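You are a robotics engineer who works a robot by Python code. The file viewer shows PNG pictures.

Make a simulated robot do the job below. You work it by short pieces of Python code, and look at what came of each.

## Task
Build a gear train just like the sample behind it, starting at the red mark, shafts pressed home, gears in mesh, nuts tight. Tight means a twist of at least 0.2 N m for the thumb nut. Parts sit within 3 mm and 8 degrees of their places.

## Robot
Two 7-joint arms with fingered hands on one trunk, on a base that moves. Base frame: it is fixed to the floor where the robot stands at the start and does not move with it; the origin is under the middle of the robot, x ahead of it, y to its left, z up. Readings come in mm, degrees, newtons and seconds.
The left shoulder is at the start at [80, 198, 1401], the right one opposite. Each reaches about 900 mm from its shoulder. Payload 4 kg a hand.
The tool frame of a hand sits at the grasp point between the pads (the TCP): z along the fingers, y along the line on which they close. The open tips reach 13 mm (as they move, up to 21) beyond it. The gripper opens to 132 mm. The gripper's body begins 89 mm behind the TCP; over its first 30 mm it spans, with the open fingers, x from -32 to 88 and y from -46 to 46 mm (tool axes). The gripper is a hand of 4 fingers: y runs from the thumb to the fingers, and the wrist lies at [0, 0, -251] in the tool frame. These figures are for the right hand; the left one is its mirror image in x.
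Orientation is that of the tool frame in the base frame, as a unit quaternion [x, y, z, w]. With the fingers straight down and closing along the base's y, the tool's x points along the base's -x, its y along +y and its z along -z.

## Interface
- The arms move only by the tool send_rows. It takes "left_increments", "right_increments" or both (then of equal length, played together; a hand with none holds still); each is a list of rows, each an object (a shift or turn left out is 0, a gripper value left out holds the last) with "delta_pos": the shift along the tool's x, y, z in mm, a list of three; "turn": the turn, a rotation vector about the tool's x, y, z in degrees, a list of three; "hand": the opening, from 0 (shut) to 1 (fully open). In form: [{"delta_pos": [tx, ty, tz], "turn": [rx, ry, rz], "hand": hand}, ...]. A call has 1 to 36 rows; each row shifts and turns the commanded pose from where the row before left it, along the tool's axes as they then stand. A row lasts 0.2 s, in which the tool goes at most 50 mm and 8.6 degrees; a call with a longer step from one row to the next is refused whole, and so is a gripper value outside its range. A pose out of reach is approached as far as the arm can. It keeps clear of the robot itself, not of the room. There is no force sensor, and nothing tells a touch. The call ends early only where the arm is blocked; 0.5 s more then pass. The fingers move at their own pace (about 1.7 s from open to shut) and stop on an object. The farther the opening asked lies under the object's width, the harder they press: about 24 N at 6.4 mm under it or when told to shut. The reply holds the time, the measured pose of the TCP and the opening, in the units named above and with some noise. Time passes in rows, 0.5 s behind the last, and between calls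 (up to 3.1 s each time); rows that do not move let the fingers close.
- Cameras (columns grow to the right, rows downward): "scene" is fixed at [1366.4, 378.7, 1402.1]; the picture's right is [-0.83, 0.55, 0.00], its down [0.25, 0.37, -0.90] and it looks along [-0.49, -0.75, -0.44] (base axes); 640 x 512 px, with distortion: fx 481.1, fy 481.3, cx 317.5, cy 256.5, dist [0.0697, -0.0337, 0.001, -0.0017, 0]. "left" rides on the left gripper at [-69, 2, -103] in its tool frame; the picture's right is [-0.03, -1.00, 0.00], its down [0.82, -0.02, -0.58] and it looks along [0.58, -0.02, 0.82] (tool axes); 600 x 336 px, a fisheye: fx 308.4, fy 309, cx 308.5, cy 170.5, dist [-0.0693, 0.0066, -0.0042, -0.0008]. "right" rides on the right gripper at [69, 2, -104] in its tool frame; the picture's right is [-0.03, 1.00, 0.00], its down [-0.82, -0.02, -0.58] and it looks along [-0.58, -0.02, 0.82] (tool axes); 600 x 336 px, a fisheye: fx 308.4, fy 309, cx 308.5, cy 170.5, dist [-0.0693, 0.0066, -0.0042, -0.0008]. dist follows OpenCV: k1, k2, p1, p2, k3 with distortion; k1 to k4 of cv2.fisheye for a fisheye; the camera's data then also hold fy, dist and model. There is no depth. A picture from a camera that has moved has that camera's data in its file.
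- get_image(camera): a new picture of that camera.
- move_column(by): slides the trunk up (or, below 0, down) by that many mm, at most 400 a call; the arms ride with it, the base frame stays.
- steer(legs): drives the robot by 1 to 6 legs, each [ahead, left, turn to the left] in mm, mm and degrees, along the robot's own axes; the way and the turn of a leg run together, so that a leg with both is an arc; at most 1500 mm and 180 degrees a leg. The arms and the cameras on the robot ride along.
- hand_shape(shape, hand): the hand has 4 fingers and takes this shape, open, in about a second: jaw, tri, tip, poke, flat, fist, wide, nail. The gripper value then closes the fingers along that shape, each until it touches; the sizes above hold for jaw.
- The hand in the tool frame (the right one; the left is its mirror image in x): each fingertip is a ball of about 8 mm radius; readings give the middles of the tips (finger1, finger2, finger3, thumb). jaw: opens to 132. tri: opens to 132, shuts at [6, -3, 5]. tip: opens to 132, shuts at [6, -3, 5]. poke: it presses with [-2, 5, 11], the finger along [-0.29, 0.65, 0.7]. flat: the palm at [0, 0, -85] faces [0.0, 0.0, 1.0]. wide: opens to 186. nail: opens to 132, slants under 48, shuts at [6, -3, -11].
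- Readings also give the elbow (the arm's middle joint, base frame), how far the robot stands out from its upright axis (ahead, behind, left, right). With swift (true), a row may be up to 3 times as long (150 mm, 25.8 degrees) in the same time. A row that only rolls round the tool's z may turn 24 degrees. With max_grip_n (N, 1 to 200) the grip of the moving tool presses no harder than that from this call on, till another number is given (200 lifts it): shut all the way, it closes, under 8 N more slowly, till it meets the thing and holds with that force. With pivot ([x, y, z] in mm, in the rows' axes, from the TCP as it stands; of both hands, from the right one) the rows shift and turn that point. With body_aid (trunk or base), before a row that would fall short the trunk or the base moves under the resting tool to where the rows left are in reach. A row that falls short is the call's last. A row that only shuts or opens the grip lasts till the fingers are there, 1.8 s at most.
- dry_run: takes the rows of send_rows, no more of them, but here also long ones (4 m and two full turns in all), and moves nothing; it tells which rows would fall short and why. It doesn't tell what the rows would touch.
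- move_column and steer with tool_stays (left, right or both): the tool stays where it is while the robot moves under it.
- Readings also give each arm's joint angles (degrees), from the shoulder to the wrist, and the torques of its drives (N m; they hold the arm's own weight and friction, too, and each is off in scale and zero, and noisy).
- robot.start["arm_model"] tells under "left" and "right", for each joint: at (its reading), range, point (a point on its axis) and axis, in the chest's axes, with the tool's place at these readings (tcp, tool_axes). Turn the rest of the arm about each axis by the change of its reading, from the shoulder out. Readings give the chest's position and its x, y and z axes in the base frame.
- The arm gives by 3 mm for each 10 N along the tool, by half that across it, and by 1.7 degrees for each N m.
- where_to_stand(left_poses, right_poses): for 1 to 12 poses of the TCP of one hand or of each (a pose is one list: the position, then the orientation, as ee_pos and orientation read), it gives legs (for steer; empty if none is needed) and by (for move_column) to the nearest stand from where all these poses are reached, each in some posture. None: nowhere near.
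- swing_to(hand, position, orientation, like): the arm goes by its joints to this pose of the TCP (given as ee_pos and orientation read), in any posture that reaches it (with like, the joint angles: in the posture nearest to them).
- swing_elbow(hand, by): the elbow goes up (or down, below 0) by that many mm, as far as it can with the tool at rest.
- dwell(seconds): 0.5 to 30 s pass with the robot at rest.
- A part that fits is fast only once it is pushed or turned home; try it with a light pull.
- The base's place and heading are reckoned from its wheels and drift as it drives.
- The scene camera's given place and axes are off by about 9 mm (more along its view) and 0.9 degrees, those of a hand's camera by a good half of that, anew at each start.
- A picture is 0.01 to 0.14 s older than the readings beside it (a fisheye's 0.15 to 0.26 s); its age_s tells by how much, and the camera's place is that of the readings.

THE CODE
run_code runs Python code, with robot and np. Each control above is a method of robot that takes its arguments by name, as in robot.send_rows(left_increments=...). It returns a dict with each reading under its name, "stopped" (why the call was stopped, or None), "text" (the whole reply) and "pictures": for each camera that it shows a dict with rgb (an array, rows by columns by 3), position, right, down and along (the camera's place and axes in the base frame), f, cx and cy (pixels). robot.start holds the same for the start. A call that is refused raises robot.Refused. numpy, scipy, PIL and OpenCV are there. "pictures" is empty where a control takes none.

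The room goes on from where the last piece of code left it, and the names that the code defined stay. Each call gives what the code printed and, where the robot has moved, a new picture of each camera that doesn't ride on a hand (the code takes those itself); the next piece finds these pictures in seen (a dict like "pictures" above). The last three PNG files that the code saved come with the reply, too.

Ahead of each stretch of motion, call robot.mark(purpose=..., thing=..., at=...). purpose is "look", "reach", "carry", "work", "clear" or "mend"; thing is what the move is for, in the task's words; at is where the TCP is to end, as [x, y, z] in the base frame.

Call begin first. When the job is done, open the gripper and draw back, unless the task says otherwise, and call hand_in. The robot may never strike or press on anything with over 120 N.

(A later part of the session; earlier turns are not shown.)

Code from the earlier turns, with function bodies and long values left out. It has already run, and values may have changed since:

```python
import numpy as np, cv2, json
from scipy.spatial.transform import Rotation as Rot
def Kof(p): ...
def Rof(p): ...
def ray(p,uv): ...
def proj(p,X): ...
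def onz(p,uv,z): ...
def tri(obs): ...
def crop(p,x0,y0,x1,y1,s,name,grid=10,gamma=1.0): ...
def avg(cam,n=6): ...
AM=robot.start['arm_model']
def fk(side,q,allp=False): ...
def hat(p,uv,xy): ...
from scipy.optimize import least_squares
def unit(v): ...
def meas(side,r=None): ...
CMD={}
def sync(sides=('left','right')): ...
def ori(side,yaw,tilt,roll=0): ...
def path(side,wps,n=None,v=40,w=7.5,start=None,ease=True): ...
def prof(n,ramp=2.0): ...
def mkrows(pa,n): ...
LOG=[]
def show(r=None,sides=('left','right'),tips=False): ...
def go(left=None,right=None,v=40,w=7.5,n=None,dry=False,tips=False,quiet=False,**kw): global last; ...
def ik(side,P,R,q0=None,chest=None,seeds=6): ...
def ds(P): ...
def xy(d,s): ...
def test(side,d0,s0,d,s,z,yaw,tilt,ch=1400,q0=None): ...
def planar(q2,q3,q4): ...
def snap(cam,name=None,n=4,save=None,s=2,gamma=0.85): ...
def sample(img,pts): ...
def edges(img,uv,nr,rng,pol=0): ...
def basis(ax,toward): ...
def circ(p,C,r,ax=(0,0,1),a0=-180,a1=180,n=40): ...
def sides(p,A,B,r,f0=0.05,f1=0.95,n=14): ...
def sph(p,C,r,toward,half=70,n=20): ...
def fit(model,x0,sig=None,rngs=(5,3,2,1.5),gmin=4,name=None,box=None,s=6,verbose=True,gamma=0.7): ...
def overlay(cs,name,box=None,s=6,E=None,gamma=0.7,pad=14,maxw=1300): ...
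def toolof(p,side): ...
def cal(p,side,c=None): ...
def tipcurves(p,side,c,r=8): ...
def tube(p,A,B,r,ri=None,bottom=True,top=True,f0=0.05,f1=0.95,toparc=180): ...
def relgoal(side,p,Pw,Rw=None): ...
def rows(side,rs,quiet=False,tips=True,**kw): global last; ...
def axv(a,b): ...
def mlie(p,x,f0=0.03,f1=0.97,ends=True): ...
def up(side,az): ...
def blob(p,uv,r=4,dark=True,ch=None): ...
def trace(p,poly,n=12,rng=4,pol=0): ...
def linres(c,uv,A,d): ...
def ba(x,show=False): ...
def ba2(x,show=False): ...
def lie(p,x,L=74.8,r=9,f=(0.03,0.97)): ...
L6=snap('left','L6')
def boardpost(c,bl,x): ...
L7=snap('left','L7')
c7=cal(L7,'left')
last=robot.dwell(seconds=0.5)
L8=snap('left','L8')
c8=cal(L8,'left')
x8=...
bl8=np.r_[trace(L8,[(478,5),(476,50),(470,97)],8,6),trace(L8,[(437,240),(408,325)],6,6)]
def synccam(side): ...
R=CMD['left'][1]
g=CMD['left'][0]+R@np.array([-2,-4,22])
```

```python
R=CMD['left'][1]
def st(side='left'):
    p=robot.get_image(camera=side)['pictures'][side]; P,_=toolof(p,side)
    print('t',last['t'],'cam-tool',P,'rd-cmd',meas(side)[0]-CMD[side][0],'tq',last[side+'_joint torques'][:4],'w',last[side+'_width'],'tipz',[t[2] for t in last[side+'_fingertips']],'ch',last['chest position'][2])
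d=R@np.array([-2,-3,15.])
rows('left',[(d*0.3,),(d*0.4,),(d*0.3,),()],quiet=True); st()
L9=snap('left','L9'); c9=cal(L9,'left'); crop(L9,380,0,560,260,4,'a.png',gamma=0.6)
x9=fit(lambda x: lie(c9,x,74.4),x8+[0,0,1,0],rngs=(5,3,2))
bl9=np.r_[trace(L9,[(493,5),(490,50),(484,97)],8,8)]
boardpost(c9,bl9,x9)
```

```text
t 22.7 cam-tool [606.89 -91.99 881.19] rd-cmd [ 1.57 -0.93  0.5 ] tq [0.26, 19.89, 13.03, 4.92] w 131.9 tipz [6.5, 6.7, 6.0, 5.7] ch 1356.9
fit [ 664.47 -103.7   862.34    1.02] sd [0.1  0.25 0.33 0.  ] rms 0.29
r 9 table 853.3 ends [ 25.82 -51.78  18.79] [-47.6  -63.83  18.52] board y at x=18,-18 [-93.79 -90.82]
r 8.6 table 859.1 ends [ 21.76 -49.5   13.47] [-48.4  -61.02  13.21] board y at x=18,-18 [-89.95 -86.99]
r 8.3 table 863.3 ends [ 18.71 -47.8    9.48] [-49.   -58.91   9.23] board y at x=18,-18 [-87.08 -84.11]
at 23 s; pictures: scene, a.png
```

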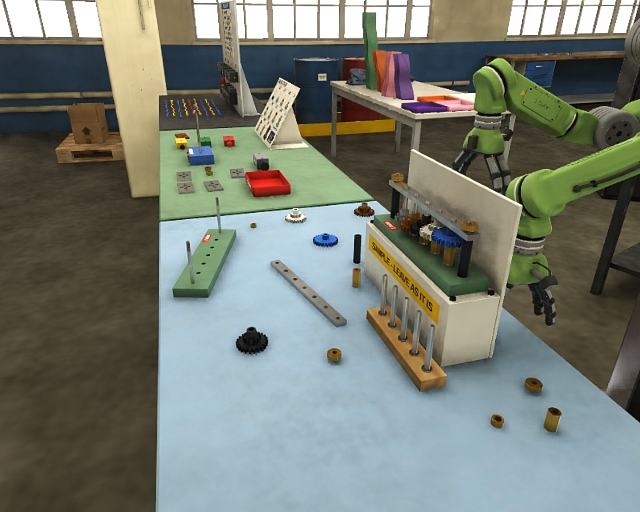

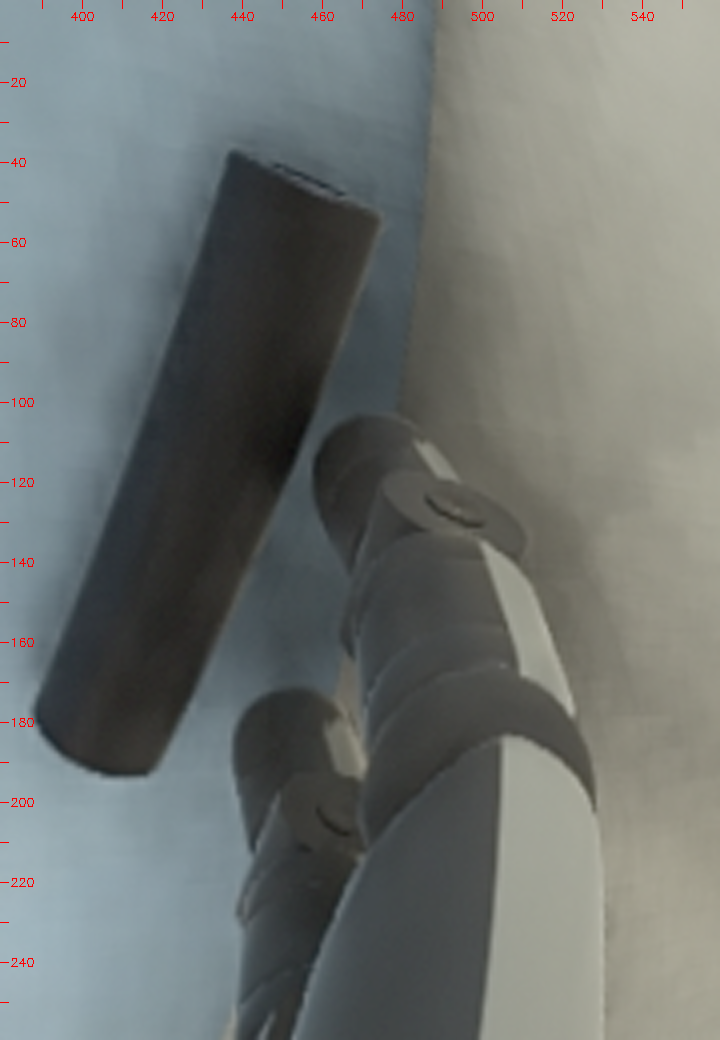

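```python
xx=x9.copy(); prev=None
P,R=toolof(L9,'left'); prev=((x9[:3]-P)@R)[2]
for i in range(5):
    rows('left',[([0,0,-3.0],),()],quiet=True); st()
    p=snap('left'); c=cal(p,'left'); xx=fit(lambda x: lie(c,x,74.4),xx,rngs=(5,3,2),verbose=False)
    P,R=toolof(p,'left'); rel=(xx[:3]-P)@R; print('   post',xx,'rel',rel,'step',prev-rel[2], last['left_joint angles'][1:4])
    done=(prev-rel[2]<1.9) or last['left_joint torques'][1]<18.0; prev=rel[2]
    if done: break
L10=p; crop(L10,380,0,560,260,4,'a.png',gamma=0.6)
```

```text
t 23.4 cam-tool [605.96 -92.24 877.41] rd-cmd [ 0.97 -0.53 -0.9 ] tq [-0.25, 19.87, 13.45, 5.5] w 131.9 tipz [6.5, 6.7, 6.0, 5.7] ch 1356.9
   post [ 663.72 -104.98  862.17    1.02] rel [ -9.96 -58.33  15.14] step 3.518094177847484 [81.2, -21.1, 7.4]
t 24.8 cam-tool [606.64 -91.28 875.07] rd-cmd [ 0.37 -0.83  0.7 ] tq [0.17, 19.14, 13.15, 5.02] w 131.9 tipz [6.5, 6.7, 6.0, 5.7] ch 1357.0
   post [ 664.65 -104.04  863.43    1.02] rel [-10.05 -58.57  11.47] step 3.6636342289705883 [80.8, -21.0, 7.7]
t 25.4 cam-tool [606.88 -89.77 871.78] rd-cmd [ 1.27 -0.33  0.8 ] tq [0.33, 19.14, 12.36, 4.76] w 131.9 tipz [6.5, 6.7, 6.0, 5.7] ch 1357.0
   post [ 664.75 -102.58  862.25    1.03] rel [ -9.98 -58.41   9.59] step 1.8834740694265815 [80.3, -20.9, 8.2]
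at 25 s; pictures: scene, a.png
```

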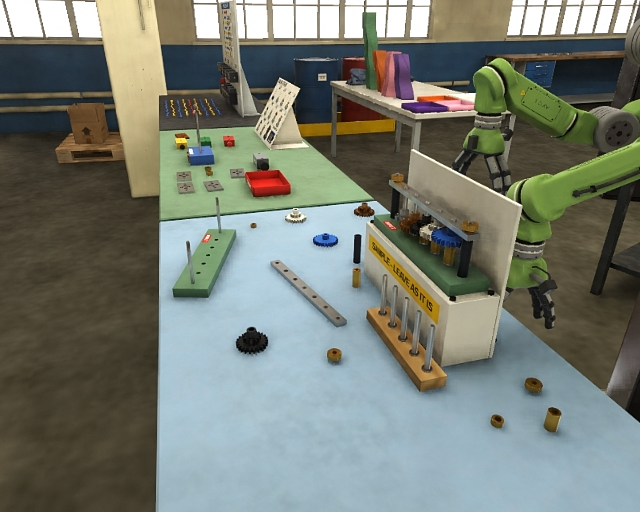

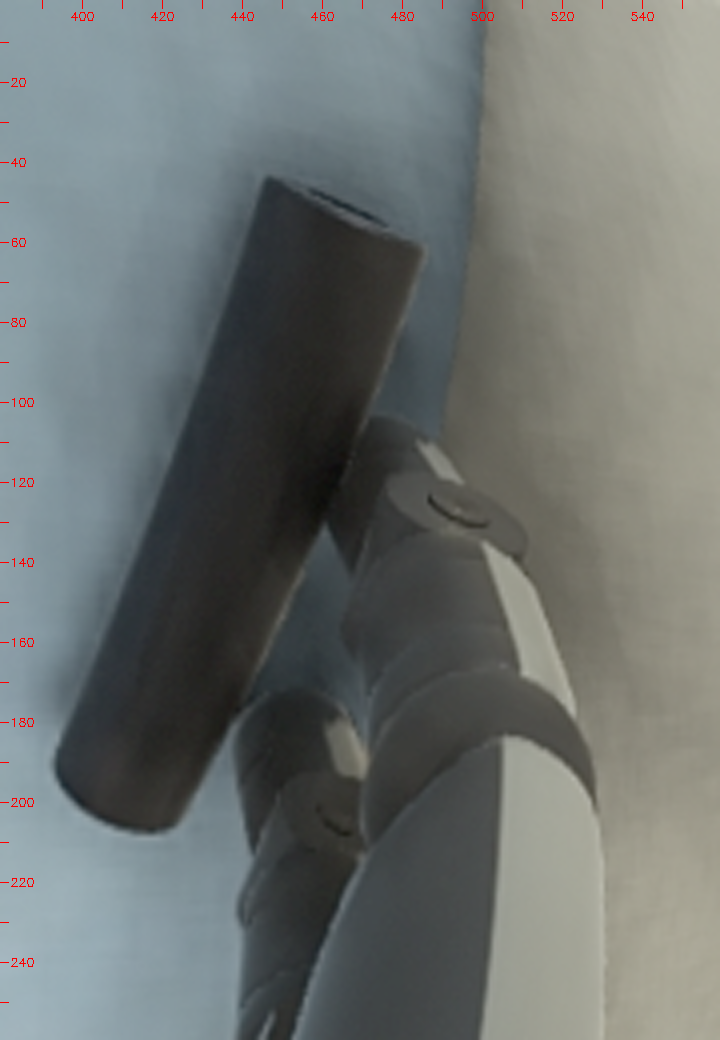

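```python
hs=np.linspace(1.0,0.25,15)[1:]
rows('left',[([0,0,0.6],hs[0])]+[(None,h) for h in hs[1:]]+[()],quiet=True); st()
L11=snap('left','L11',save='a.png'); c11=cal(L11,'left'); print(last['left_fingertips'])
```

```text
t 32.7 cam-tool [605.86 -91.07 873.47] rd-cmd [ 1.67 -0.43  2.8 ] tq [0.09, 16.93, 10.89, 3.38] w 44.8 tipz [4.0, 5.1, 5.2, 5.0] ch 1357.0
[[-18.3, 39.5, 4.0], [17.8, 36.8, 5.1], [18.1, -26.3, 5.2], [-17.6, -26.5, 5.0]]
at 33 s; pictures: scene, a.png
```

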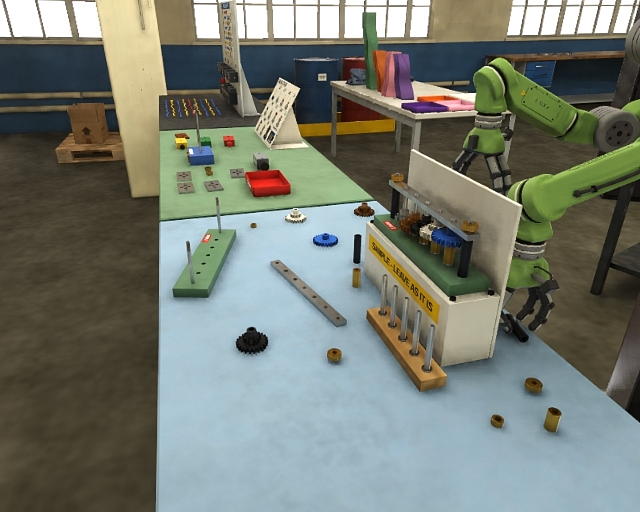

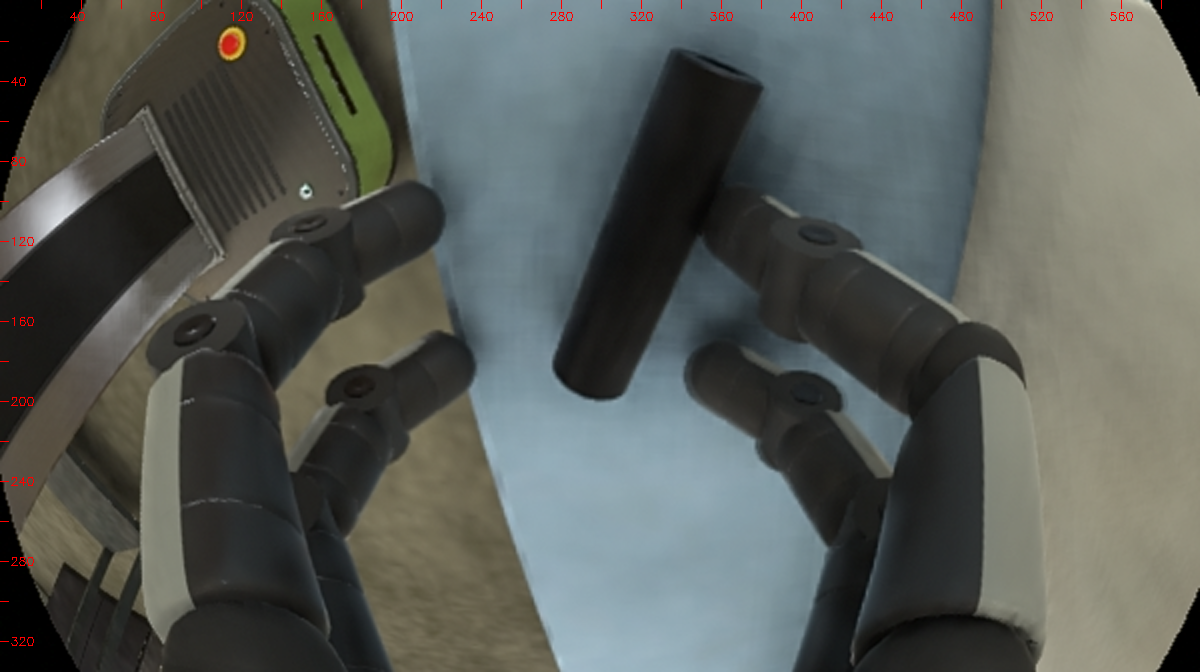

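```python
a,b=onz(c11,(357,33),868),onz(c11,(296,186),868)
x11=fit(lambda x: lie(c11,x,74.4),[*(c11['position']+((a+b)/2-c11['position'])*9/8.6),np.arctan2(*(a-b)[1::-1])],rngs=(10,6,3,2),name='b.png')
boardpost(c11,np.r_[trace(L11,[(495,5),(492,70),(478,145)],8,8)],x11)
R=CMD['left'][1]
rows('left',[([0,0,3.6],),(R@np.array([-6,0,0]),),(R@np.array([-6,0,0]),),()],quiet=True); st(); print(last['left_fingertips'])
L12=snap('left','L12',save='a.png'); c12=cal(L12,'left')
```

```text
fit [609.7  -79.43 860.94   0.88] sd [0.07 0.11 0.23 0.  ] rms 0.22
r 9 table 851.9 ends [22.57  3.39 10.66] [-48.3  -19.22  10.14] board y at x=18,-18 [-89.68 -86.79]
r 8.6 table 857.3 ends [18.66  3.21  5.7 ] [-49.07 -18.4    5.2 ] board y at x=18,-18 [-86.01 -83.13]
r 8.3 table 861.3 ends [15.72  3.08  1.97] [-49.65 -17.77   1.49] board y at x=18,-18 [-83.27 -80.38]
t 34.2 cam-tool [605.04 -79.69 874.25] rd-cmd [-3.83  0.14 -0.4 ] tq [1.72, 21.09, 15.55, 7.3] w 32.8 tipz [7.0, 5.6, 4.4, 5.0] ch 1358.0
[[-18.1, 34.0, 7.0], [17.7, 22.9, 5.6], [18.1, -21.7, 4.4], [-17.2, -21.3, 5.0]]
at 34 s; pictures: scene, b.png, a.png
```

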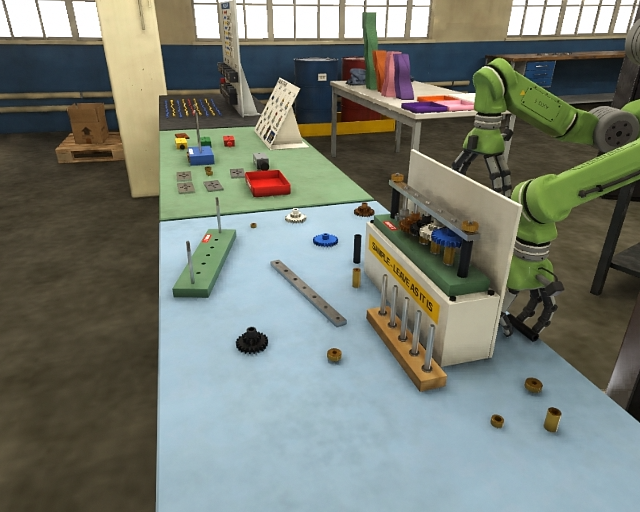

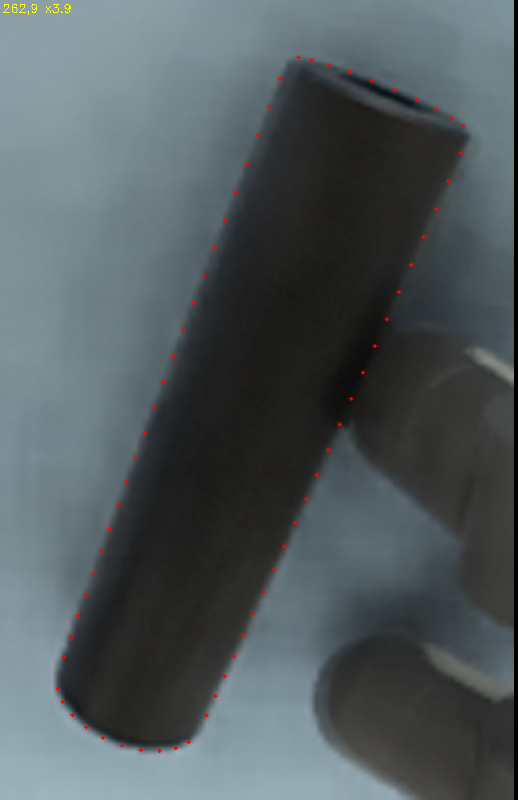

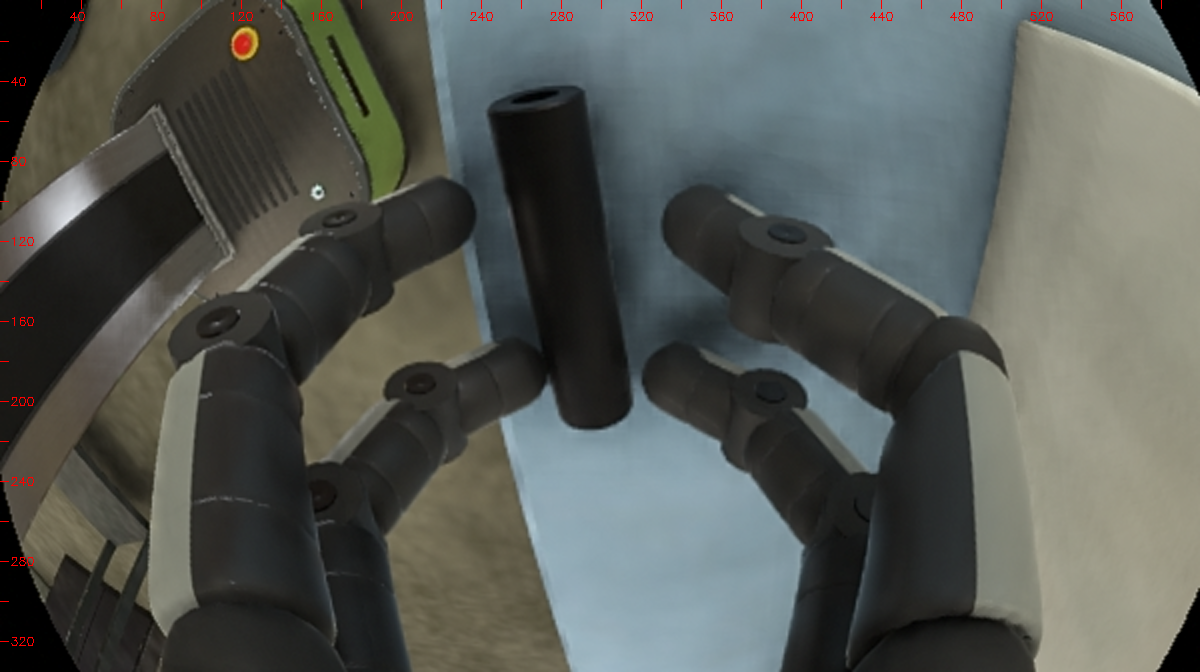

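```python
rows('left',[([0,0,3.0],),(),()],quiet=True); st(); print(last['left_fingertips'])
L13=snap('left','L13',save='a.png'); c13=cal(L13,'left')
```

```text
t 35.5 cam-tool [601.02 -79.08 874.14] rd-cmd [-7.83  1.64 -3.4 ] tq [2.27, 26.32, 19.41, 10.04] w 33.1 tipz [7.2, 4.8, 5.3, 5.0] ch 1357.4
[[-17.7, 30.8, 7.2], [18.5, 25.2, 4.8], [17.6, -24.7, 5.3], [-18.7, -23.8, 5.0]]
at 35 s; pictures: scene, a.png
```

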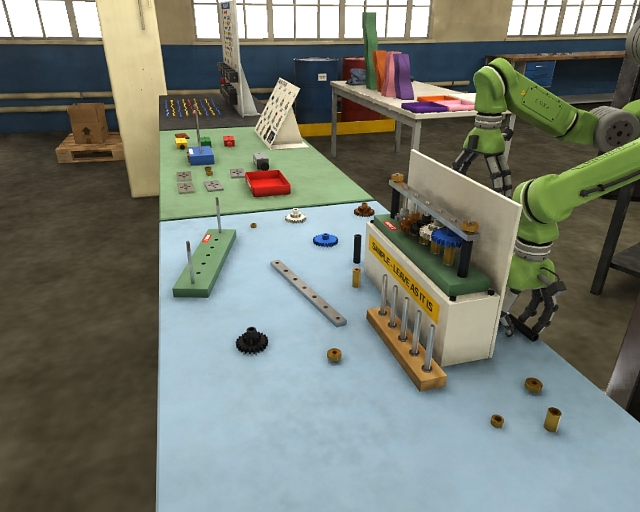

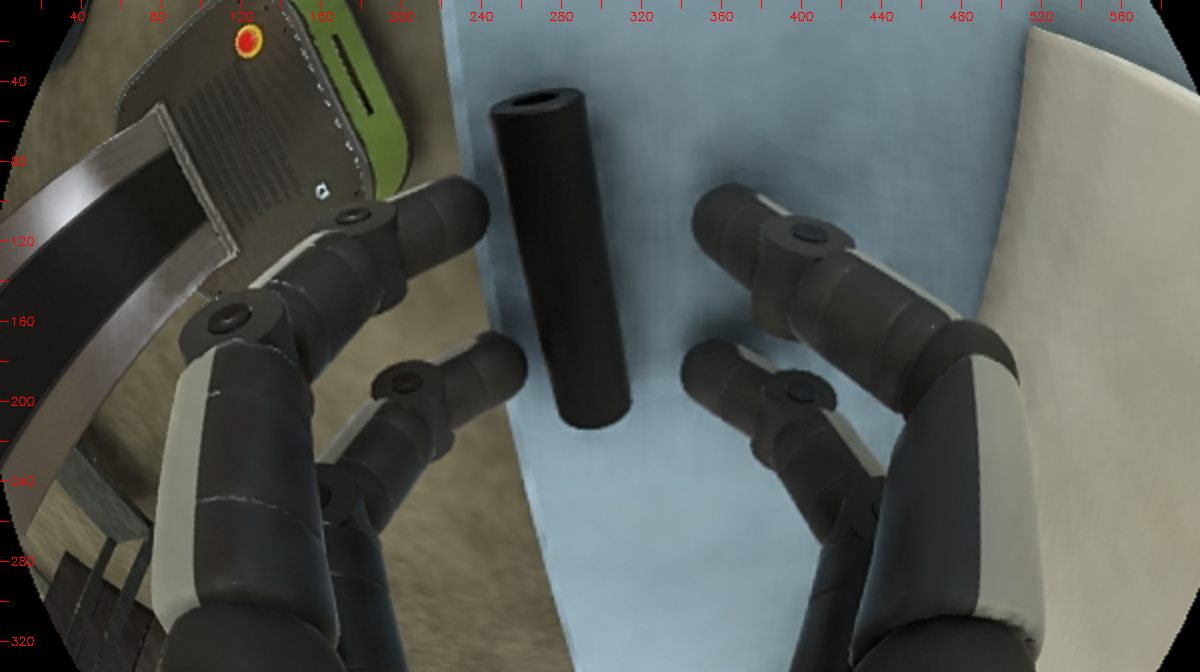

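```python
rows('left',[(None,0.31),(None,0.36),(None,0.40),()],quiet=True); st(); print(last['left_fingertips'])
L14=snap('left','L14',save='a.png'); c14=cal(L14,'left')
```

```text
t 37.1 cam-tool [610.86 -80.42 878.32] rd-cmd [ 0.57  0.84 -0.4 ] tq [0.09, 20.49, 12.8, 4.56] w 52.1 tipz [4.8, 5.4, 5.5, 4.6] ch 1359.4
[[-17.9, 33.8, 4.8], [18.2, 33.2, 5.4], [17.8, -33.9, 5.5], [-17.5, -34.7, 4.6]]
at 37 s; pictures: scene, a.png
```

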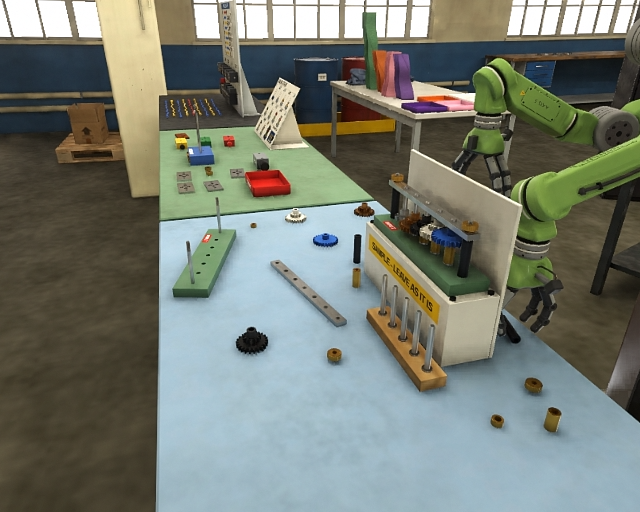

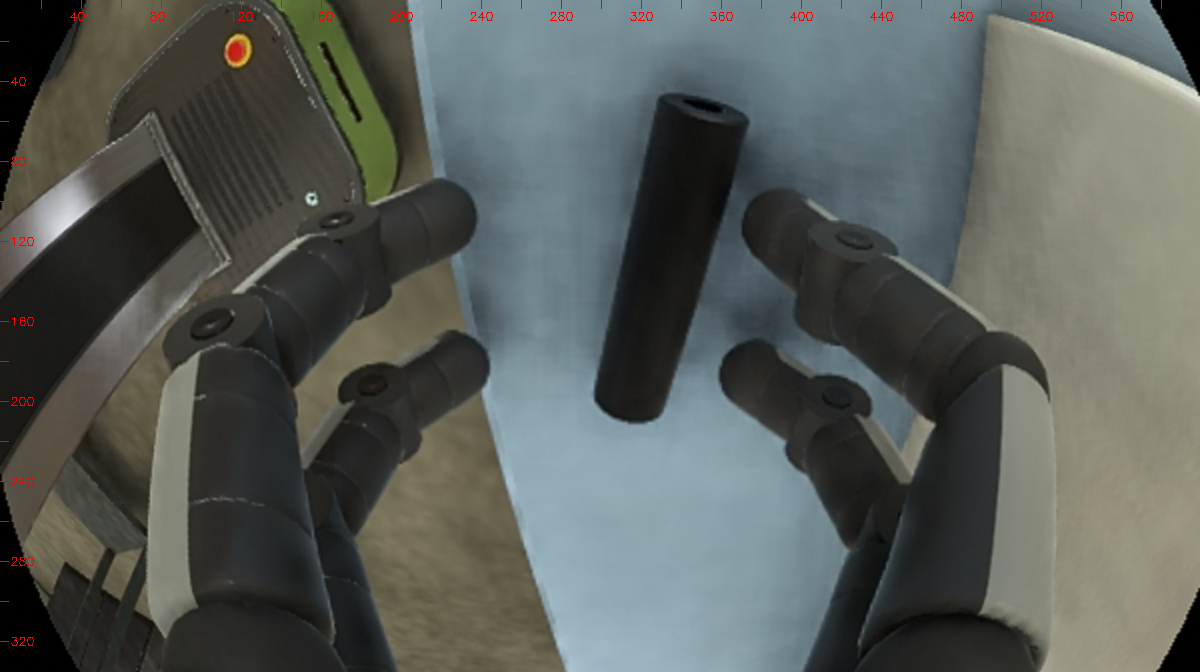

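```python
a,b=onz(c14,(351,52),868),onz(c14,(314,197),868)
x14=fit(lambda x: lie(c14,x,74.4),[*(c14['position']+((a+b)/2-c14['position'])*9/8.6),np.arctan2(*(a-b)[1::-1])],rngs=(10,6,3,2))
boardpost(c14,np.r_[trace(L14,[(493,15),(489,70),(477,135)],8,8)],x14)
R=CMD['left'][1]
rows('left',[(R@np.array([-1,-4,0]),0.33),(R@np.array([-1,-4,1.0]),0.26),([0,0,-2.0],0.2),(None,0.16),(None,0.05),(),()],quiet=True,max_grip_n=8); st(); print(last['left_fingertips'])
L15=snap('left','L15',save='a.png'); c15=cal(L15,'left')
```

```text
fit [622.84 -83.12 862.27   1.02] sd [0.07 0.15 0.27 0.  ] rms 0.25
r 9 table 853.3 ends [34.7  -6.06 16.08] [-38.71 -18.16  16.02] board y at x=18,-18 [-92.51 -89.55]
r 8.6 table 858.9 ends [30.25 -5.82 10.87] [-39.9  -17.38  10.82] board y at x=18,-18 [-88.73 -85.77]
r 8.3 table 863.1 ends [26.9  -5.64  6.97] [-40.8  -16.79   6.92] board y at x=18,-18 [-85.89 -82.93]
t 39.2 cam-tool [617.41 -81.77 875.99] rd-cmd [ 0.91 -0.81  0.1 ] tq [0.23, 20.23, 13.6, 5.42] w 20.4 tipz [3.0, 4.2, 2.6, 3.6] ch 1356.0
[[-17.2, 13.0, 3.0], [18.0, 14.5, 4.2], [18.1, -14.5, 2.6], [-18.8, -14.9, 3.6]]
at 39 s; pictures: scene, a.png
```

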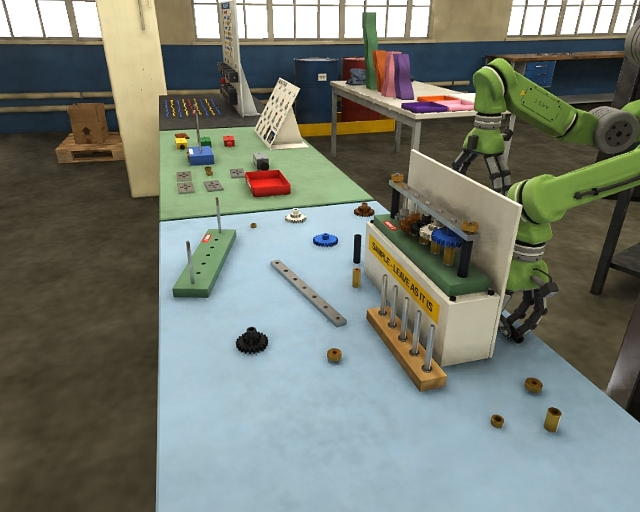

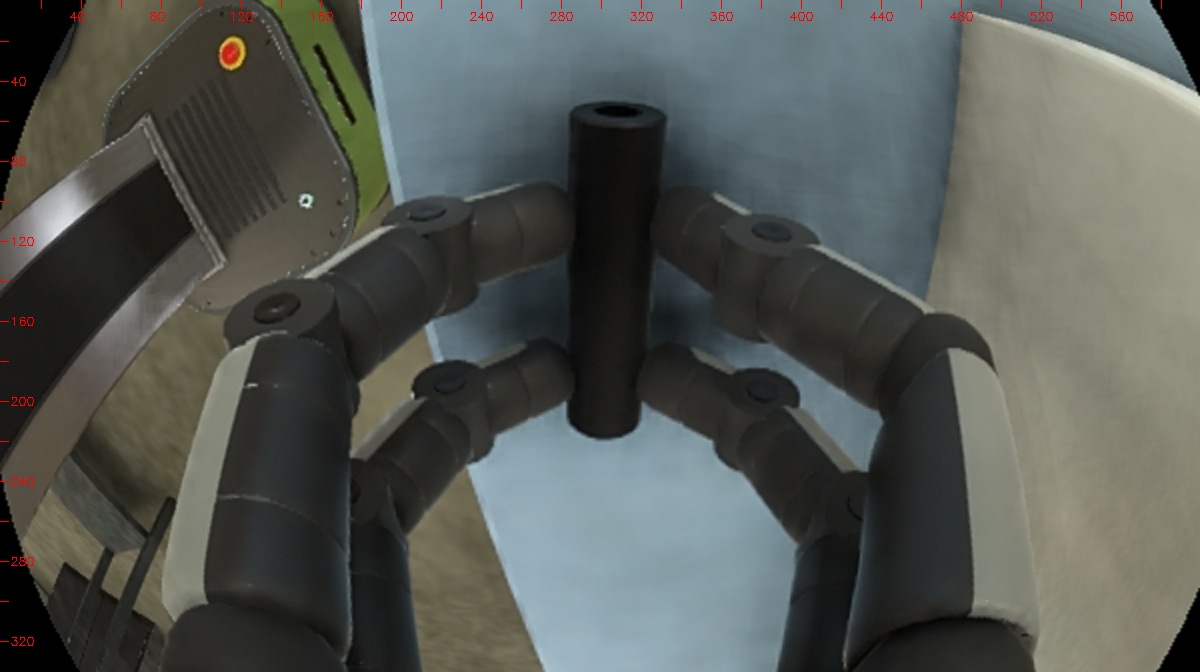

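```python
m=np.ones((336,600)); m[92:130,:]=0; m[170:200,:]=0; c15['mask']=m
P,R=toolof(L15,'left')
def inhand(c,x,P,R,L=74.4,r=9):
    A=P+R@np.array([x[0]-L,x[1],x[2]]); B=P+R@np.array([x[0],x[3],x[4]]); d=unit(B-A)
    return [(c,k) for k in sides(c,A,B,r,0.02,0.98,n=30)]+[(c,circ(c,A,r,d,115,245,10)),(c,circ(c,B,r,d,-65,65,10))]
xh=fit(lambda x: inhand(c15,x,P,R),[37,-1,14,0,14],rngs=(8,5,3,2),name='a.png',gamma=0.5)
ct=R.T@(c15['position']-P); print(ct)
for r in [9,8.6,8.3,8]: print(r,ct+(np.array([xh[0]-74.4,xh[1],xh[2]])-ct)*r/9,ct+(np.array([xh[0],xh[3],xh[4]])-ct)*r/9)
crop(L15,230,80,380,225,8,'b.png',gamma=0.45)
```

```text
fit [36.77 -1.39 13.17  0.27 12.31] sd [0.2  0.11 1.26 0.15 0.26] rms 0.24
[ -65.58   -0.6  -100.97]
9 [-37.63  -1.39  13.17] [36.77  0.27 12.31]
8.6 [-38.88  -1.35   8.09] [32.22  0.23  7.27]
8.3 [-39.81  -1.33   4.29] [28.81  0.2   3.5 ]
8 [-40.74  -1.3    0.48] [25.39  0.17 -0.28]
at 39 s; pictures: a.png, b.png
```

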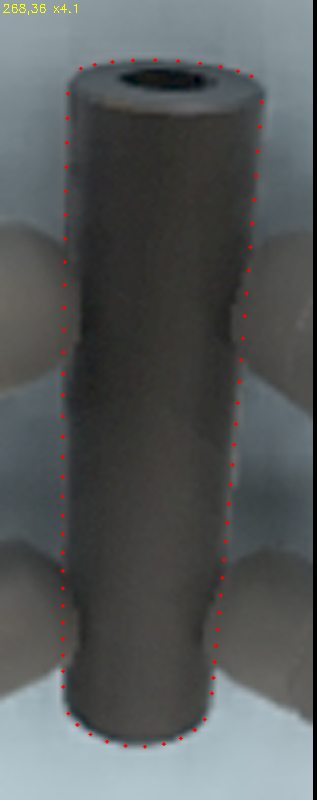

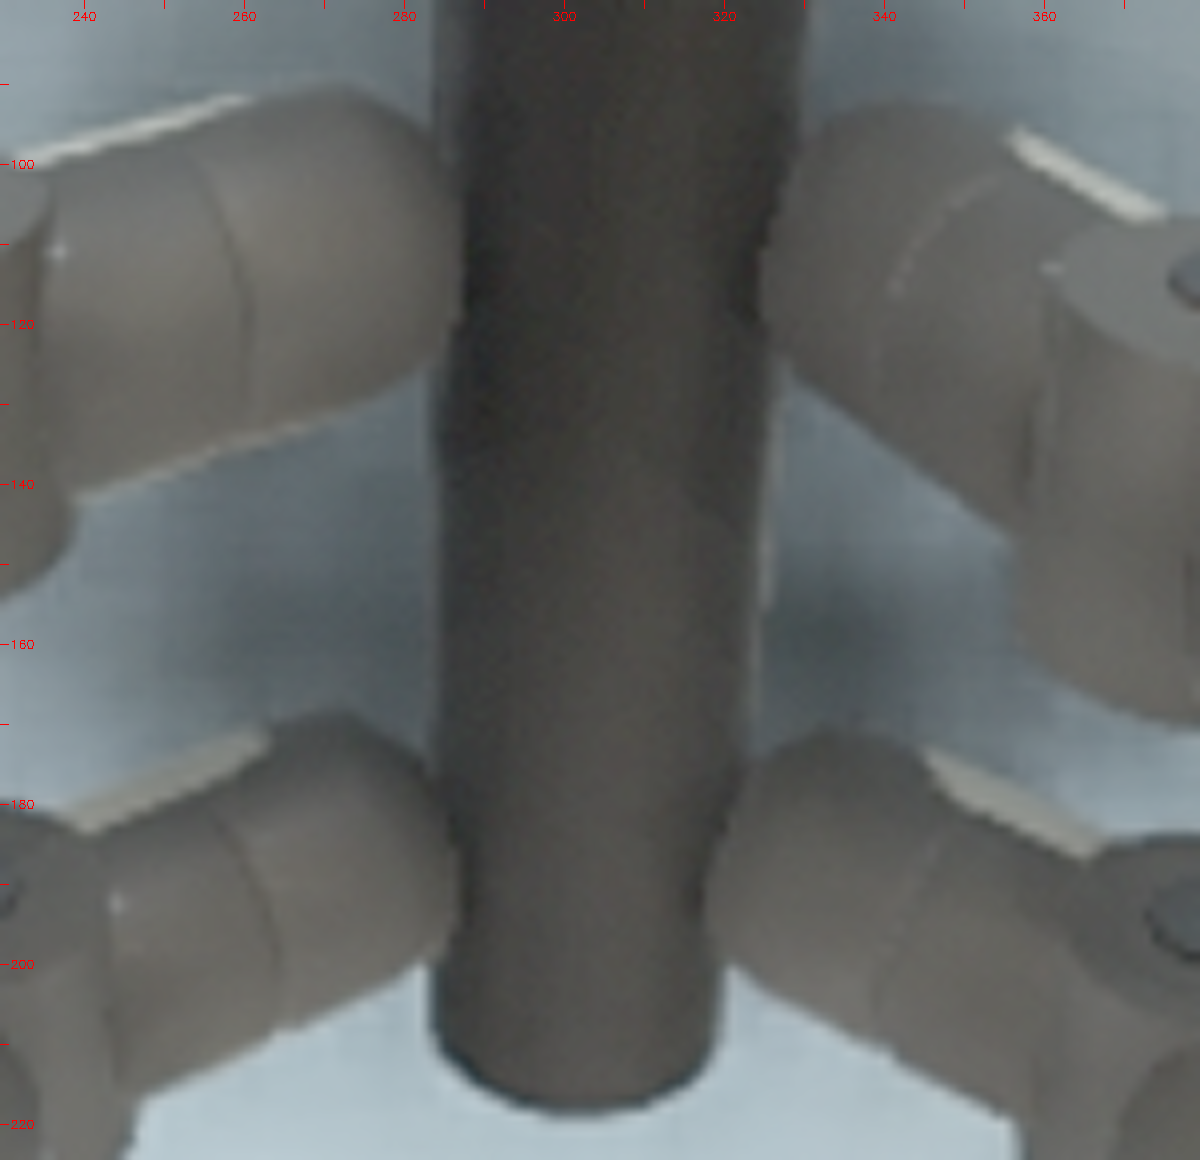

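```python
robot.mark(purpose="carry",thing="black post",at=(CMD['left'][0]+[0,0,10]).tolist())
rows('left',[([0,0,3.0],),([0,0,4.0],),([0,0,3.0],),()],quiet=True); st(); print(last['left_fingertips'])
def chk():
    p=snap('left'); c=cal(p,'left'); c['mask']=m; P,R=toolof(p,'left')
    x=fit(lambda x: inhand(c,x,P,R),xh,rngs=(5,3,2)); return p
p=chk(); last=robot.dwell(seconds=1.0); p=chk(); st(); print(last['left_fingertips']); crop(p,0,0,600,336,2,'a.png',grid=20,gamma=0.7)
```

```text
t 40.1 cam-tool [619.02 -80.18 884.77] rd-cmd [ 1.21  0.59 -1.  ] tq [0.77, 19.84, 13.46, 5.17] w 20.3 tipz [3.0, 4.2, 2.6, 3.6] ch 1356.0
[[-17.2, 13.0, 3.0], [18.0, 14.5, 4.2], [18.1, -14.5, 2.6], [-18.8, -14.9, 3.6]]
fit [36.83 -1.39 13.98  0.25 12.31] sd [0.19 0.1  1.15 0.14 0.26] rms 0.24
fit [36.71 -1.35 12.88  0.25 12.3 ] sd [0.18 0.09 1.05 0.12 0.26] rms 0.21
t 41.1 cam-tool [618.99 -80.24 884.67] rd-cmd [ 1.01  0.59 -1.2 ] tq [0.21, 20.21, 13.81, 5.32] w 20.3 tipz [3.0, 4.2, 2.6, 3.6] ch 1356.0
[[-17.2, 13.0, 3.0], [18.0, 14.5, 4.2], [18.1, -14.5, 2.6], [-18.8, -14.9, 3.6]]
at 41 s; pictures: scene, a.png
```

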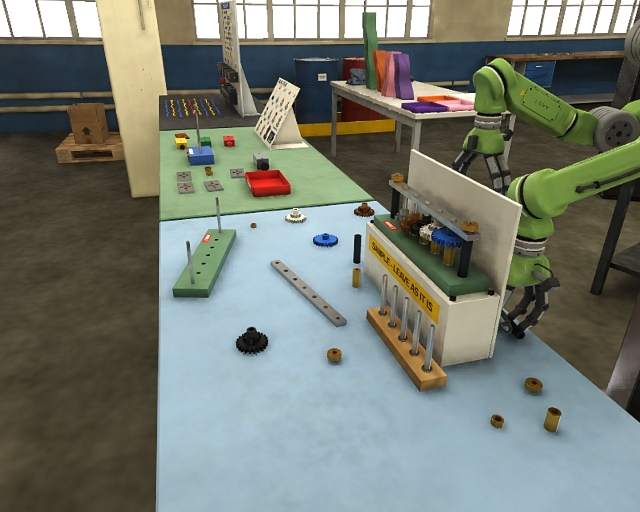

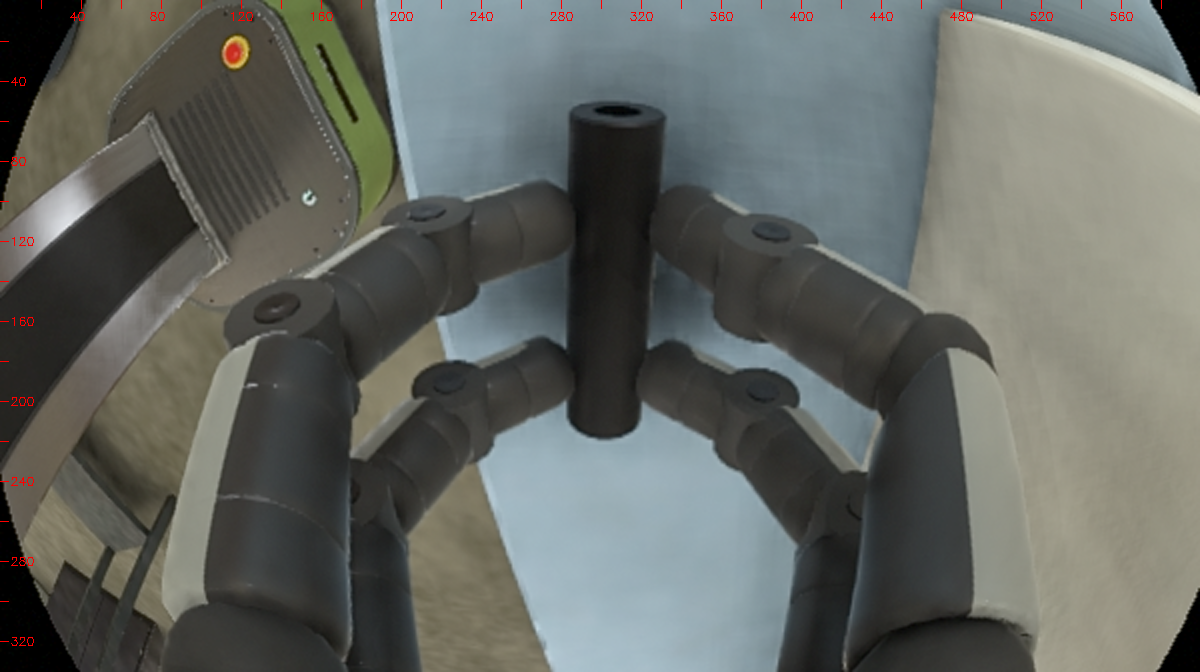

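```python
def allik(side,Pb,R,ch=1400,n=24):
    lo,hi=np.array(AM[side]['range']).T; rng=np.random.default_rng(1); out=[]
    P=np.array(Pb)-[4,-1,ch]
    def res(q):
        p,m=fk(side,q); return np.r_[p-P,200*Rot.from_matrix(m@R.T).as_rotvec(),0.01*(q[2]-25)]
    for k in range(n):
        o=least_squares(res,rng.uniform(lo+3,hi-3),bounds=(lo+3,hi-3),max_nfev=60)
        if np.linalg.norm(o.fun[:6])<1 and not any(np.abs(o.x-u).max()<15 for u in out): out.append(o.x)
    for q in out: print('  ',np.round(q),'elbow',np.round(fk(side,q,True)[2][3]+[4,0,ch]))
    return out
for z in [1080,1010,906]:
    print(z); allik('left',[591,120,z],ori('left',-10,90))
print(robot.where_to_stand(left_poses=[[591,120,z,*Rot.from_matrix(ori('left',-10,90)).as_quat()] for z in (1010,906)]))
```

```text
1080
   [ -7. -26.  25.  98.  24.  -8.  70.] elbow [  39.  204. 1081.]
   [ -7. -38.  46.  83.  57.  -4.  34.] elbow [  40.  204. 1107.]
   [ -7. -42.  54.  77. -81.   3. 169.] elbow [  41.  204. 1118.]
   [  -7.  -26.   25.   98. -160.    8. -114.] elbow [  39.  204. 1081.]
1010
   [ -7. -20.  15.  90. -30.   6. 116.] elbow [  45.  203. 1072.]
   [ -7. -30.  35.  76. -20.  10. 105.] elbow [  49.  203. 1090.]
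   [ -7. -24.  24.  84. 159.  -8. -65.] elbow [  47.  203. 1079.]
906
   [ -7. -17.  25.  55. -14.  32.  87.] elbow [  91.  197. 1078.]
   [ -7. -22.  41.  40. -14.  37.  85.] elbow [ 105.  196. 1097.]
{'stopped': None, 'text': 'legs: []\nby: 0.0', 'legs': [], 'by': 0.0, 'pictures': {}}
at 41 s; pictures: scene
```

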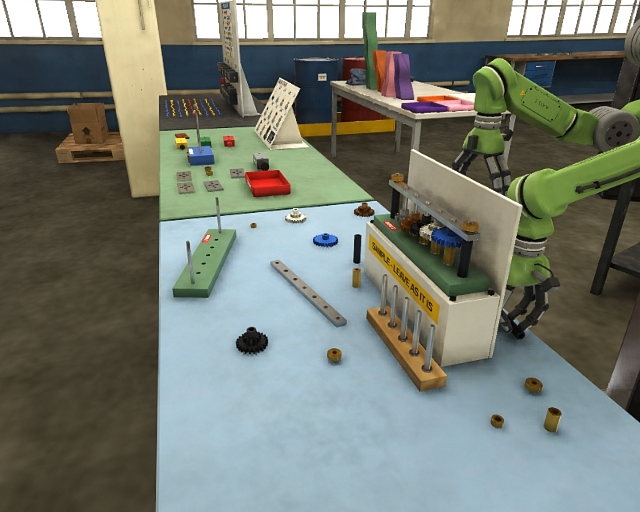

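```python
for z in [1080,906]:
    print(z); allik('left',[591,120,z],ori('left',-55,90),n=10)
robot.mark(purpose="carry",thing="black post",at=[591,120,1080])
last=robot.move_column(by=45); synccam('left'); synccam('right'); show(last); print(last['chest position'])
RH=ori('left',-55,90)
go(left=[([560,-20,1000],None,None),([560,120,1080],RH,None)],dry=True)
```

```text
1080
   [ 19.  -4.  24.  75. 114. -89.  32.] elbow [ 157.  225. 1087.]
   [  19.   -4.   25.   74. -118.   89.  159.] elbow [ 157.  225. 1088.]
906
   [ 19.  15.  17.  22. 127. -92.  -9.] elbow [ 234.  252. 1114.]
   [  19.   15.   20.   17. -108.   93.  114.] elbow [ 240.  254. 1121.]
t 42.3 stopped None
left [621.4 -78.8 928.9] err [0. 0. 0.] [-0.03 -0.16  0.08] w 20.0 q [-27.1, 82.2, -21.5, 8.5, 156.6, 81.6, -18.3] tq [0.46, 20.74, 13.51, 5.12, -0.01, -0.11, 0.02]
right [ 385.8 -385.3 1070.3] err [0. 0. 0.] [ 0.11 -0.    0.11] w 132.0 q [31.6, -34.7, 96.1, 56.5, 106.4, 163.3, -15.3] tq [-0.52, 10.04, 17.66, 7.1, -0.06, -0.08, 0.23]
[3.4, -1.4, 1397.7]
rows 24 left hand would fall short: row 2, 3, 4, 5, 6, 7, 8, 9, 10, 11, 12, 13, 14, 15, 16, 17, 18, 19, 20, 21, 22, 23 (row 2: joint 3, 4 at its end (1 is at the shoulder); short by 34.0 mm and 0.0 degrees; another posture of the arm reaches the last pose; with body_aid the robot looks for a place from which the rows are in reach)
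left fingertips at the last pose, as now bent (base frame): [[571.0, 125.0, 1099.0], [572.0, 125.0, 1063.0], [548.0, 110.0, 1063.0], [548.0, 109.0, 1099.0]]
at 42 s; pictures: scene
```

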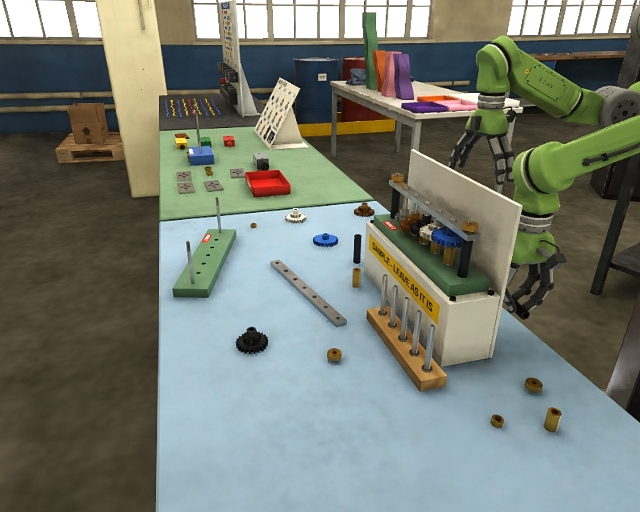

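```python
for z in [1060,906]:
    print(z); allik('left',[560,340,z],ori('left',50,90),n=10)
last=robot.swing_elbow(hand='left',by=-80); print(last['stopped'],last['left_elbow']); show(last,['left']); print([l for l in last['text'].split('\n') if ':' not in l or 'elbow' in l])
RH=ori('left',50,90)
go(left=[([540,-10,990],None,None),([500,340,1060],RH,None)],dry=True)
```

```text
1060
   [ -9. -16.  25.  84.  73.  69. -23.] elbow [  95.  196. 1078.]
   [  -9.  -16.   25.   84.  -69.  -69. -165.] elbow [  96.  196. 1078.]
906
   [-9. -6. 25. 42. 53. 75. 12.] elbow [ 153.  187. 1086.]
   [  -9.   -6.   25.   41.  -86.  -75. -126.] elbow [ 153.  187. 1087.]
None [368.5, 47.4, 1319.7]
t 43.0 stopped None
left [621.  -78.7 928.9] err [-0.4  0.1  0. ] [-0.03 -0.16  0.08] w 19.9 q [-27.1, 81.0, -22.3, 11.5, 156.2, 82.8, -18.7] tq [0.4, 21.0, 13.76, 5.62, -0.02, -0.18, 0.02]
['left_elbow: [368.5, 47.4, 1319.7]', 'right_elbow: [140.3, -234.6, 1210.9]']
rows 17 left hand would fall short: row 2, 3, 4, 5, 6, 7, 8, 9, 10, 11, 12, 13, 14, 15, 16 (row 2: joint 3, 4 at its end (1 is at the shoulder); short by 34.0 mm and 0.0 degrees; another posture of the arm reaches the last pose; with body_aid the robot looks for a place from which the rows are in reach)
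left fingertips at the last pose, as now bent (base frame): [[491.0, 352.0, 1078.0], [490.0, 352.0, 1042.0], [512.0, 333.0, 1042.0], [512.0, 334.0, 1078.0]]
at 43 s; pictures: scene
```

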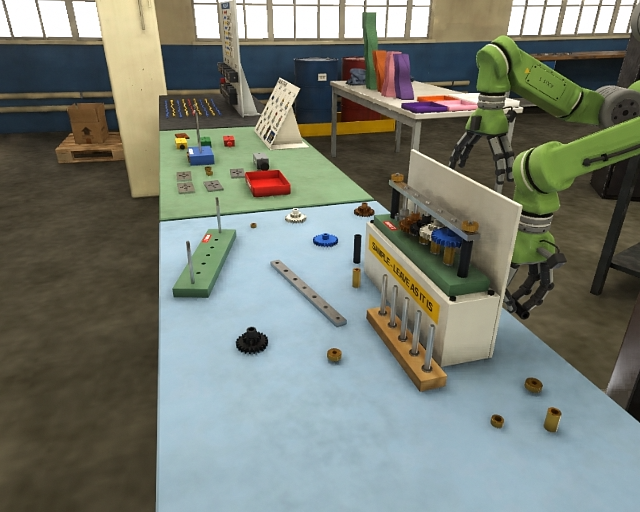

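```python
def handpts(side,P,R,w=20):
    sx=1 if side=='right' else -1; k=max(62,w/2+18)
    L=[[a*26,b*(w/2+16),13] for a in(-1,1) for b in(-1,1)]+[[a*30,b*k,-40] for a in(-1,1) for b in(-1,1)]+[[a*35,b*48,-89] for a in(-1,1) for b in(-1,1)]+[[sx*88,b*15,z] for b in(-1,1) for z in(-89,-125)]+[[a*50,b*50,z] for a in(-1,1) for b in(-1,1) for z in(-190,-290)]
    return P+np.array(L)@R.T
def dbox(X,d0,d1,s0,s1,z1):
    q=np.array([ds(x) for x in X]); a=np.maximum(0,np.maximum(d0-q[:,0],q[:,0]-d1)); b=np.maximum(0,np.maximum(s0-q[:,1],q[:,1]-s1)); c=np.maximum(0,X[:,2]-z1); return np.sqrt(a*a+b*b+c*c).min()
q0=np.array(last['left_joint angles']); q1=allik('left',[520,340,1060],RH,n=6); q1=[q for q in q1 if q[5]>0][0]
for f in np.linspace(0,1,11):
    P,R=fk('left',q0+(q1-q0)*f); P=P+[4,-1,1398]; X=handpts('left',P,R); print(round(f,1),P,'board %.0f'%dbox(X,470,580,465,840,1150),'low %.0f'%X[:,2].min())
```

```text
[-10. -23.  25.  91.  72.  71. -23.] elbow [  57.  203. 1079.]
0.0 [619.84 -77.78 928.39] board 10 low 915
0.1 [648.97 -32.03 897.24] board 0 low 879
0.2 [669.78  16.37 874.92] board 4 low 852
0.3 [681.54  66.12 862.31] board 32 low 836
0.4 [683.87 115.83 860.01] board 73 low 830
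0.5 [676.7 164.1 868.3] board 115 low 837
0.6 [660.33 209.57 887.18] board 154 low 855
0.7 [635.39 250.94 916.31] board 197 low 884
0.8 [602.82 287.07 955.11] board 243 low 924
0.9 [ 563.87  317.   1002.7 ] board 291 low 974
1.0 [ 520.  340. 1058.] board 338 low 1008
at 43 s; pictures: none, as the robot has not moved
```

```python
robot.mark(purpose="carry",thing="black post, round the table to the plate",at=[1078,-567,1010])
last=robot.steer(legs=[[140,700,0]]); print(last['stopped'],last['robot x, y, heading'],last['t'],last['left_ee_pos'],last['left_width'])
synccam('left'); synccam('right')
a=snap('right','R1',save='b.png',n=2); a=snap('left','L16',save='a.png',n=2)
```

```text
None [142.3, 698.6, -0.1] 47.0 [761.9, 618.2, 929.9] 19.6
at 47 s; pictures: scene, b.png, a.png
```

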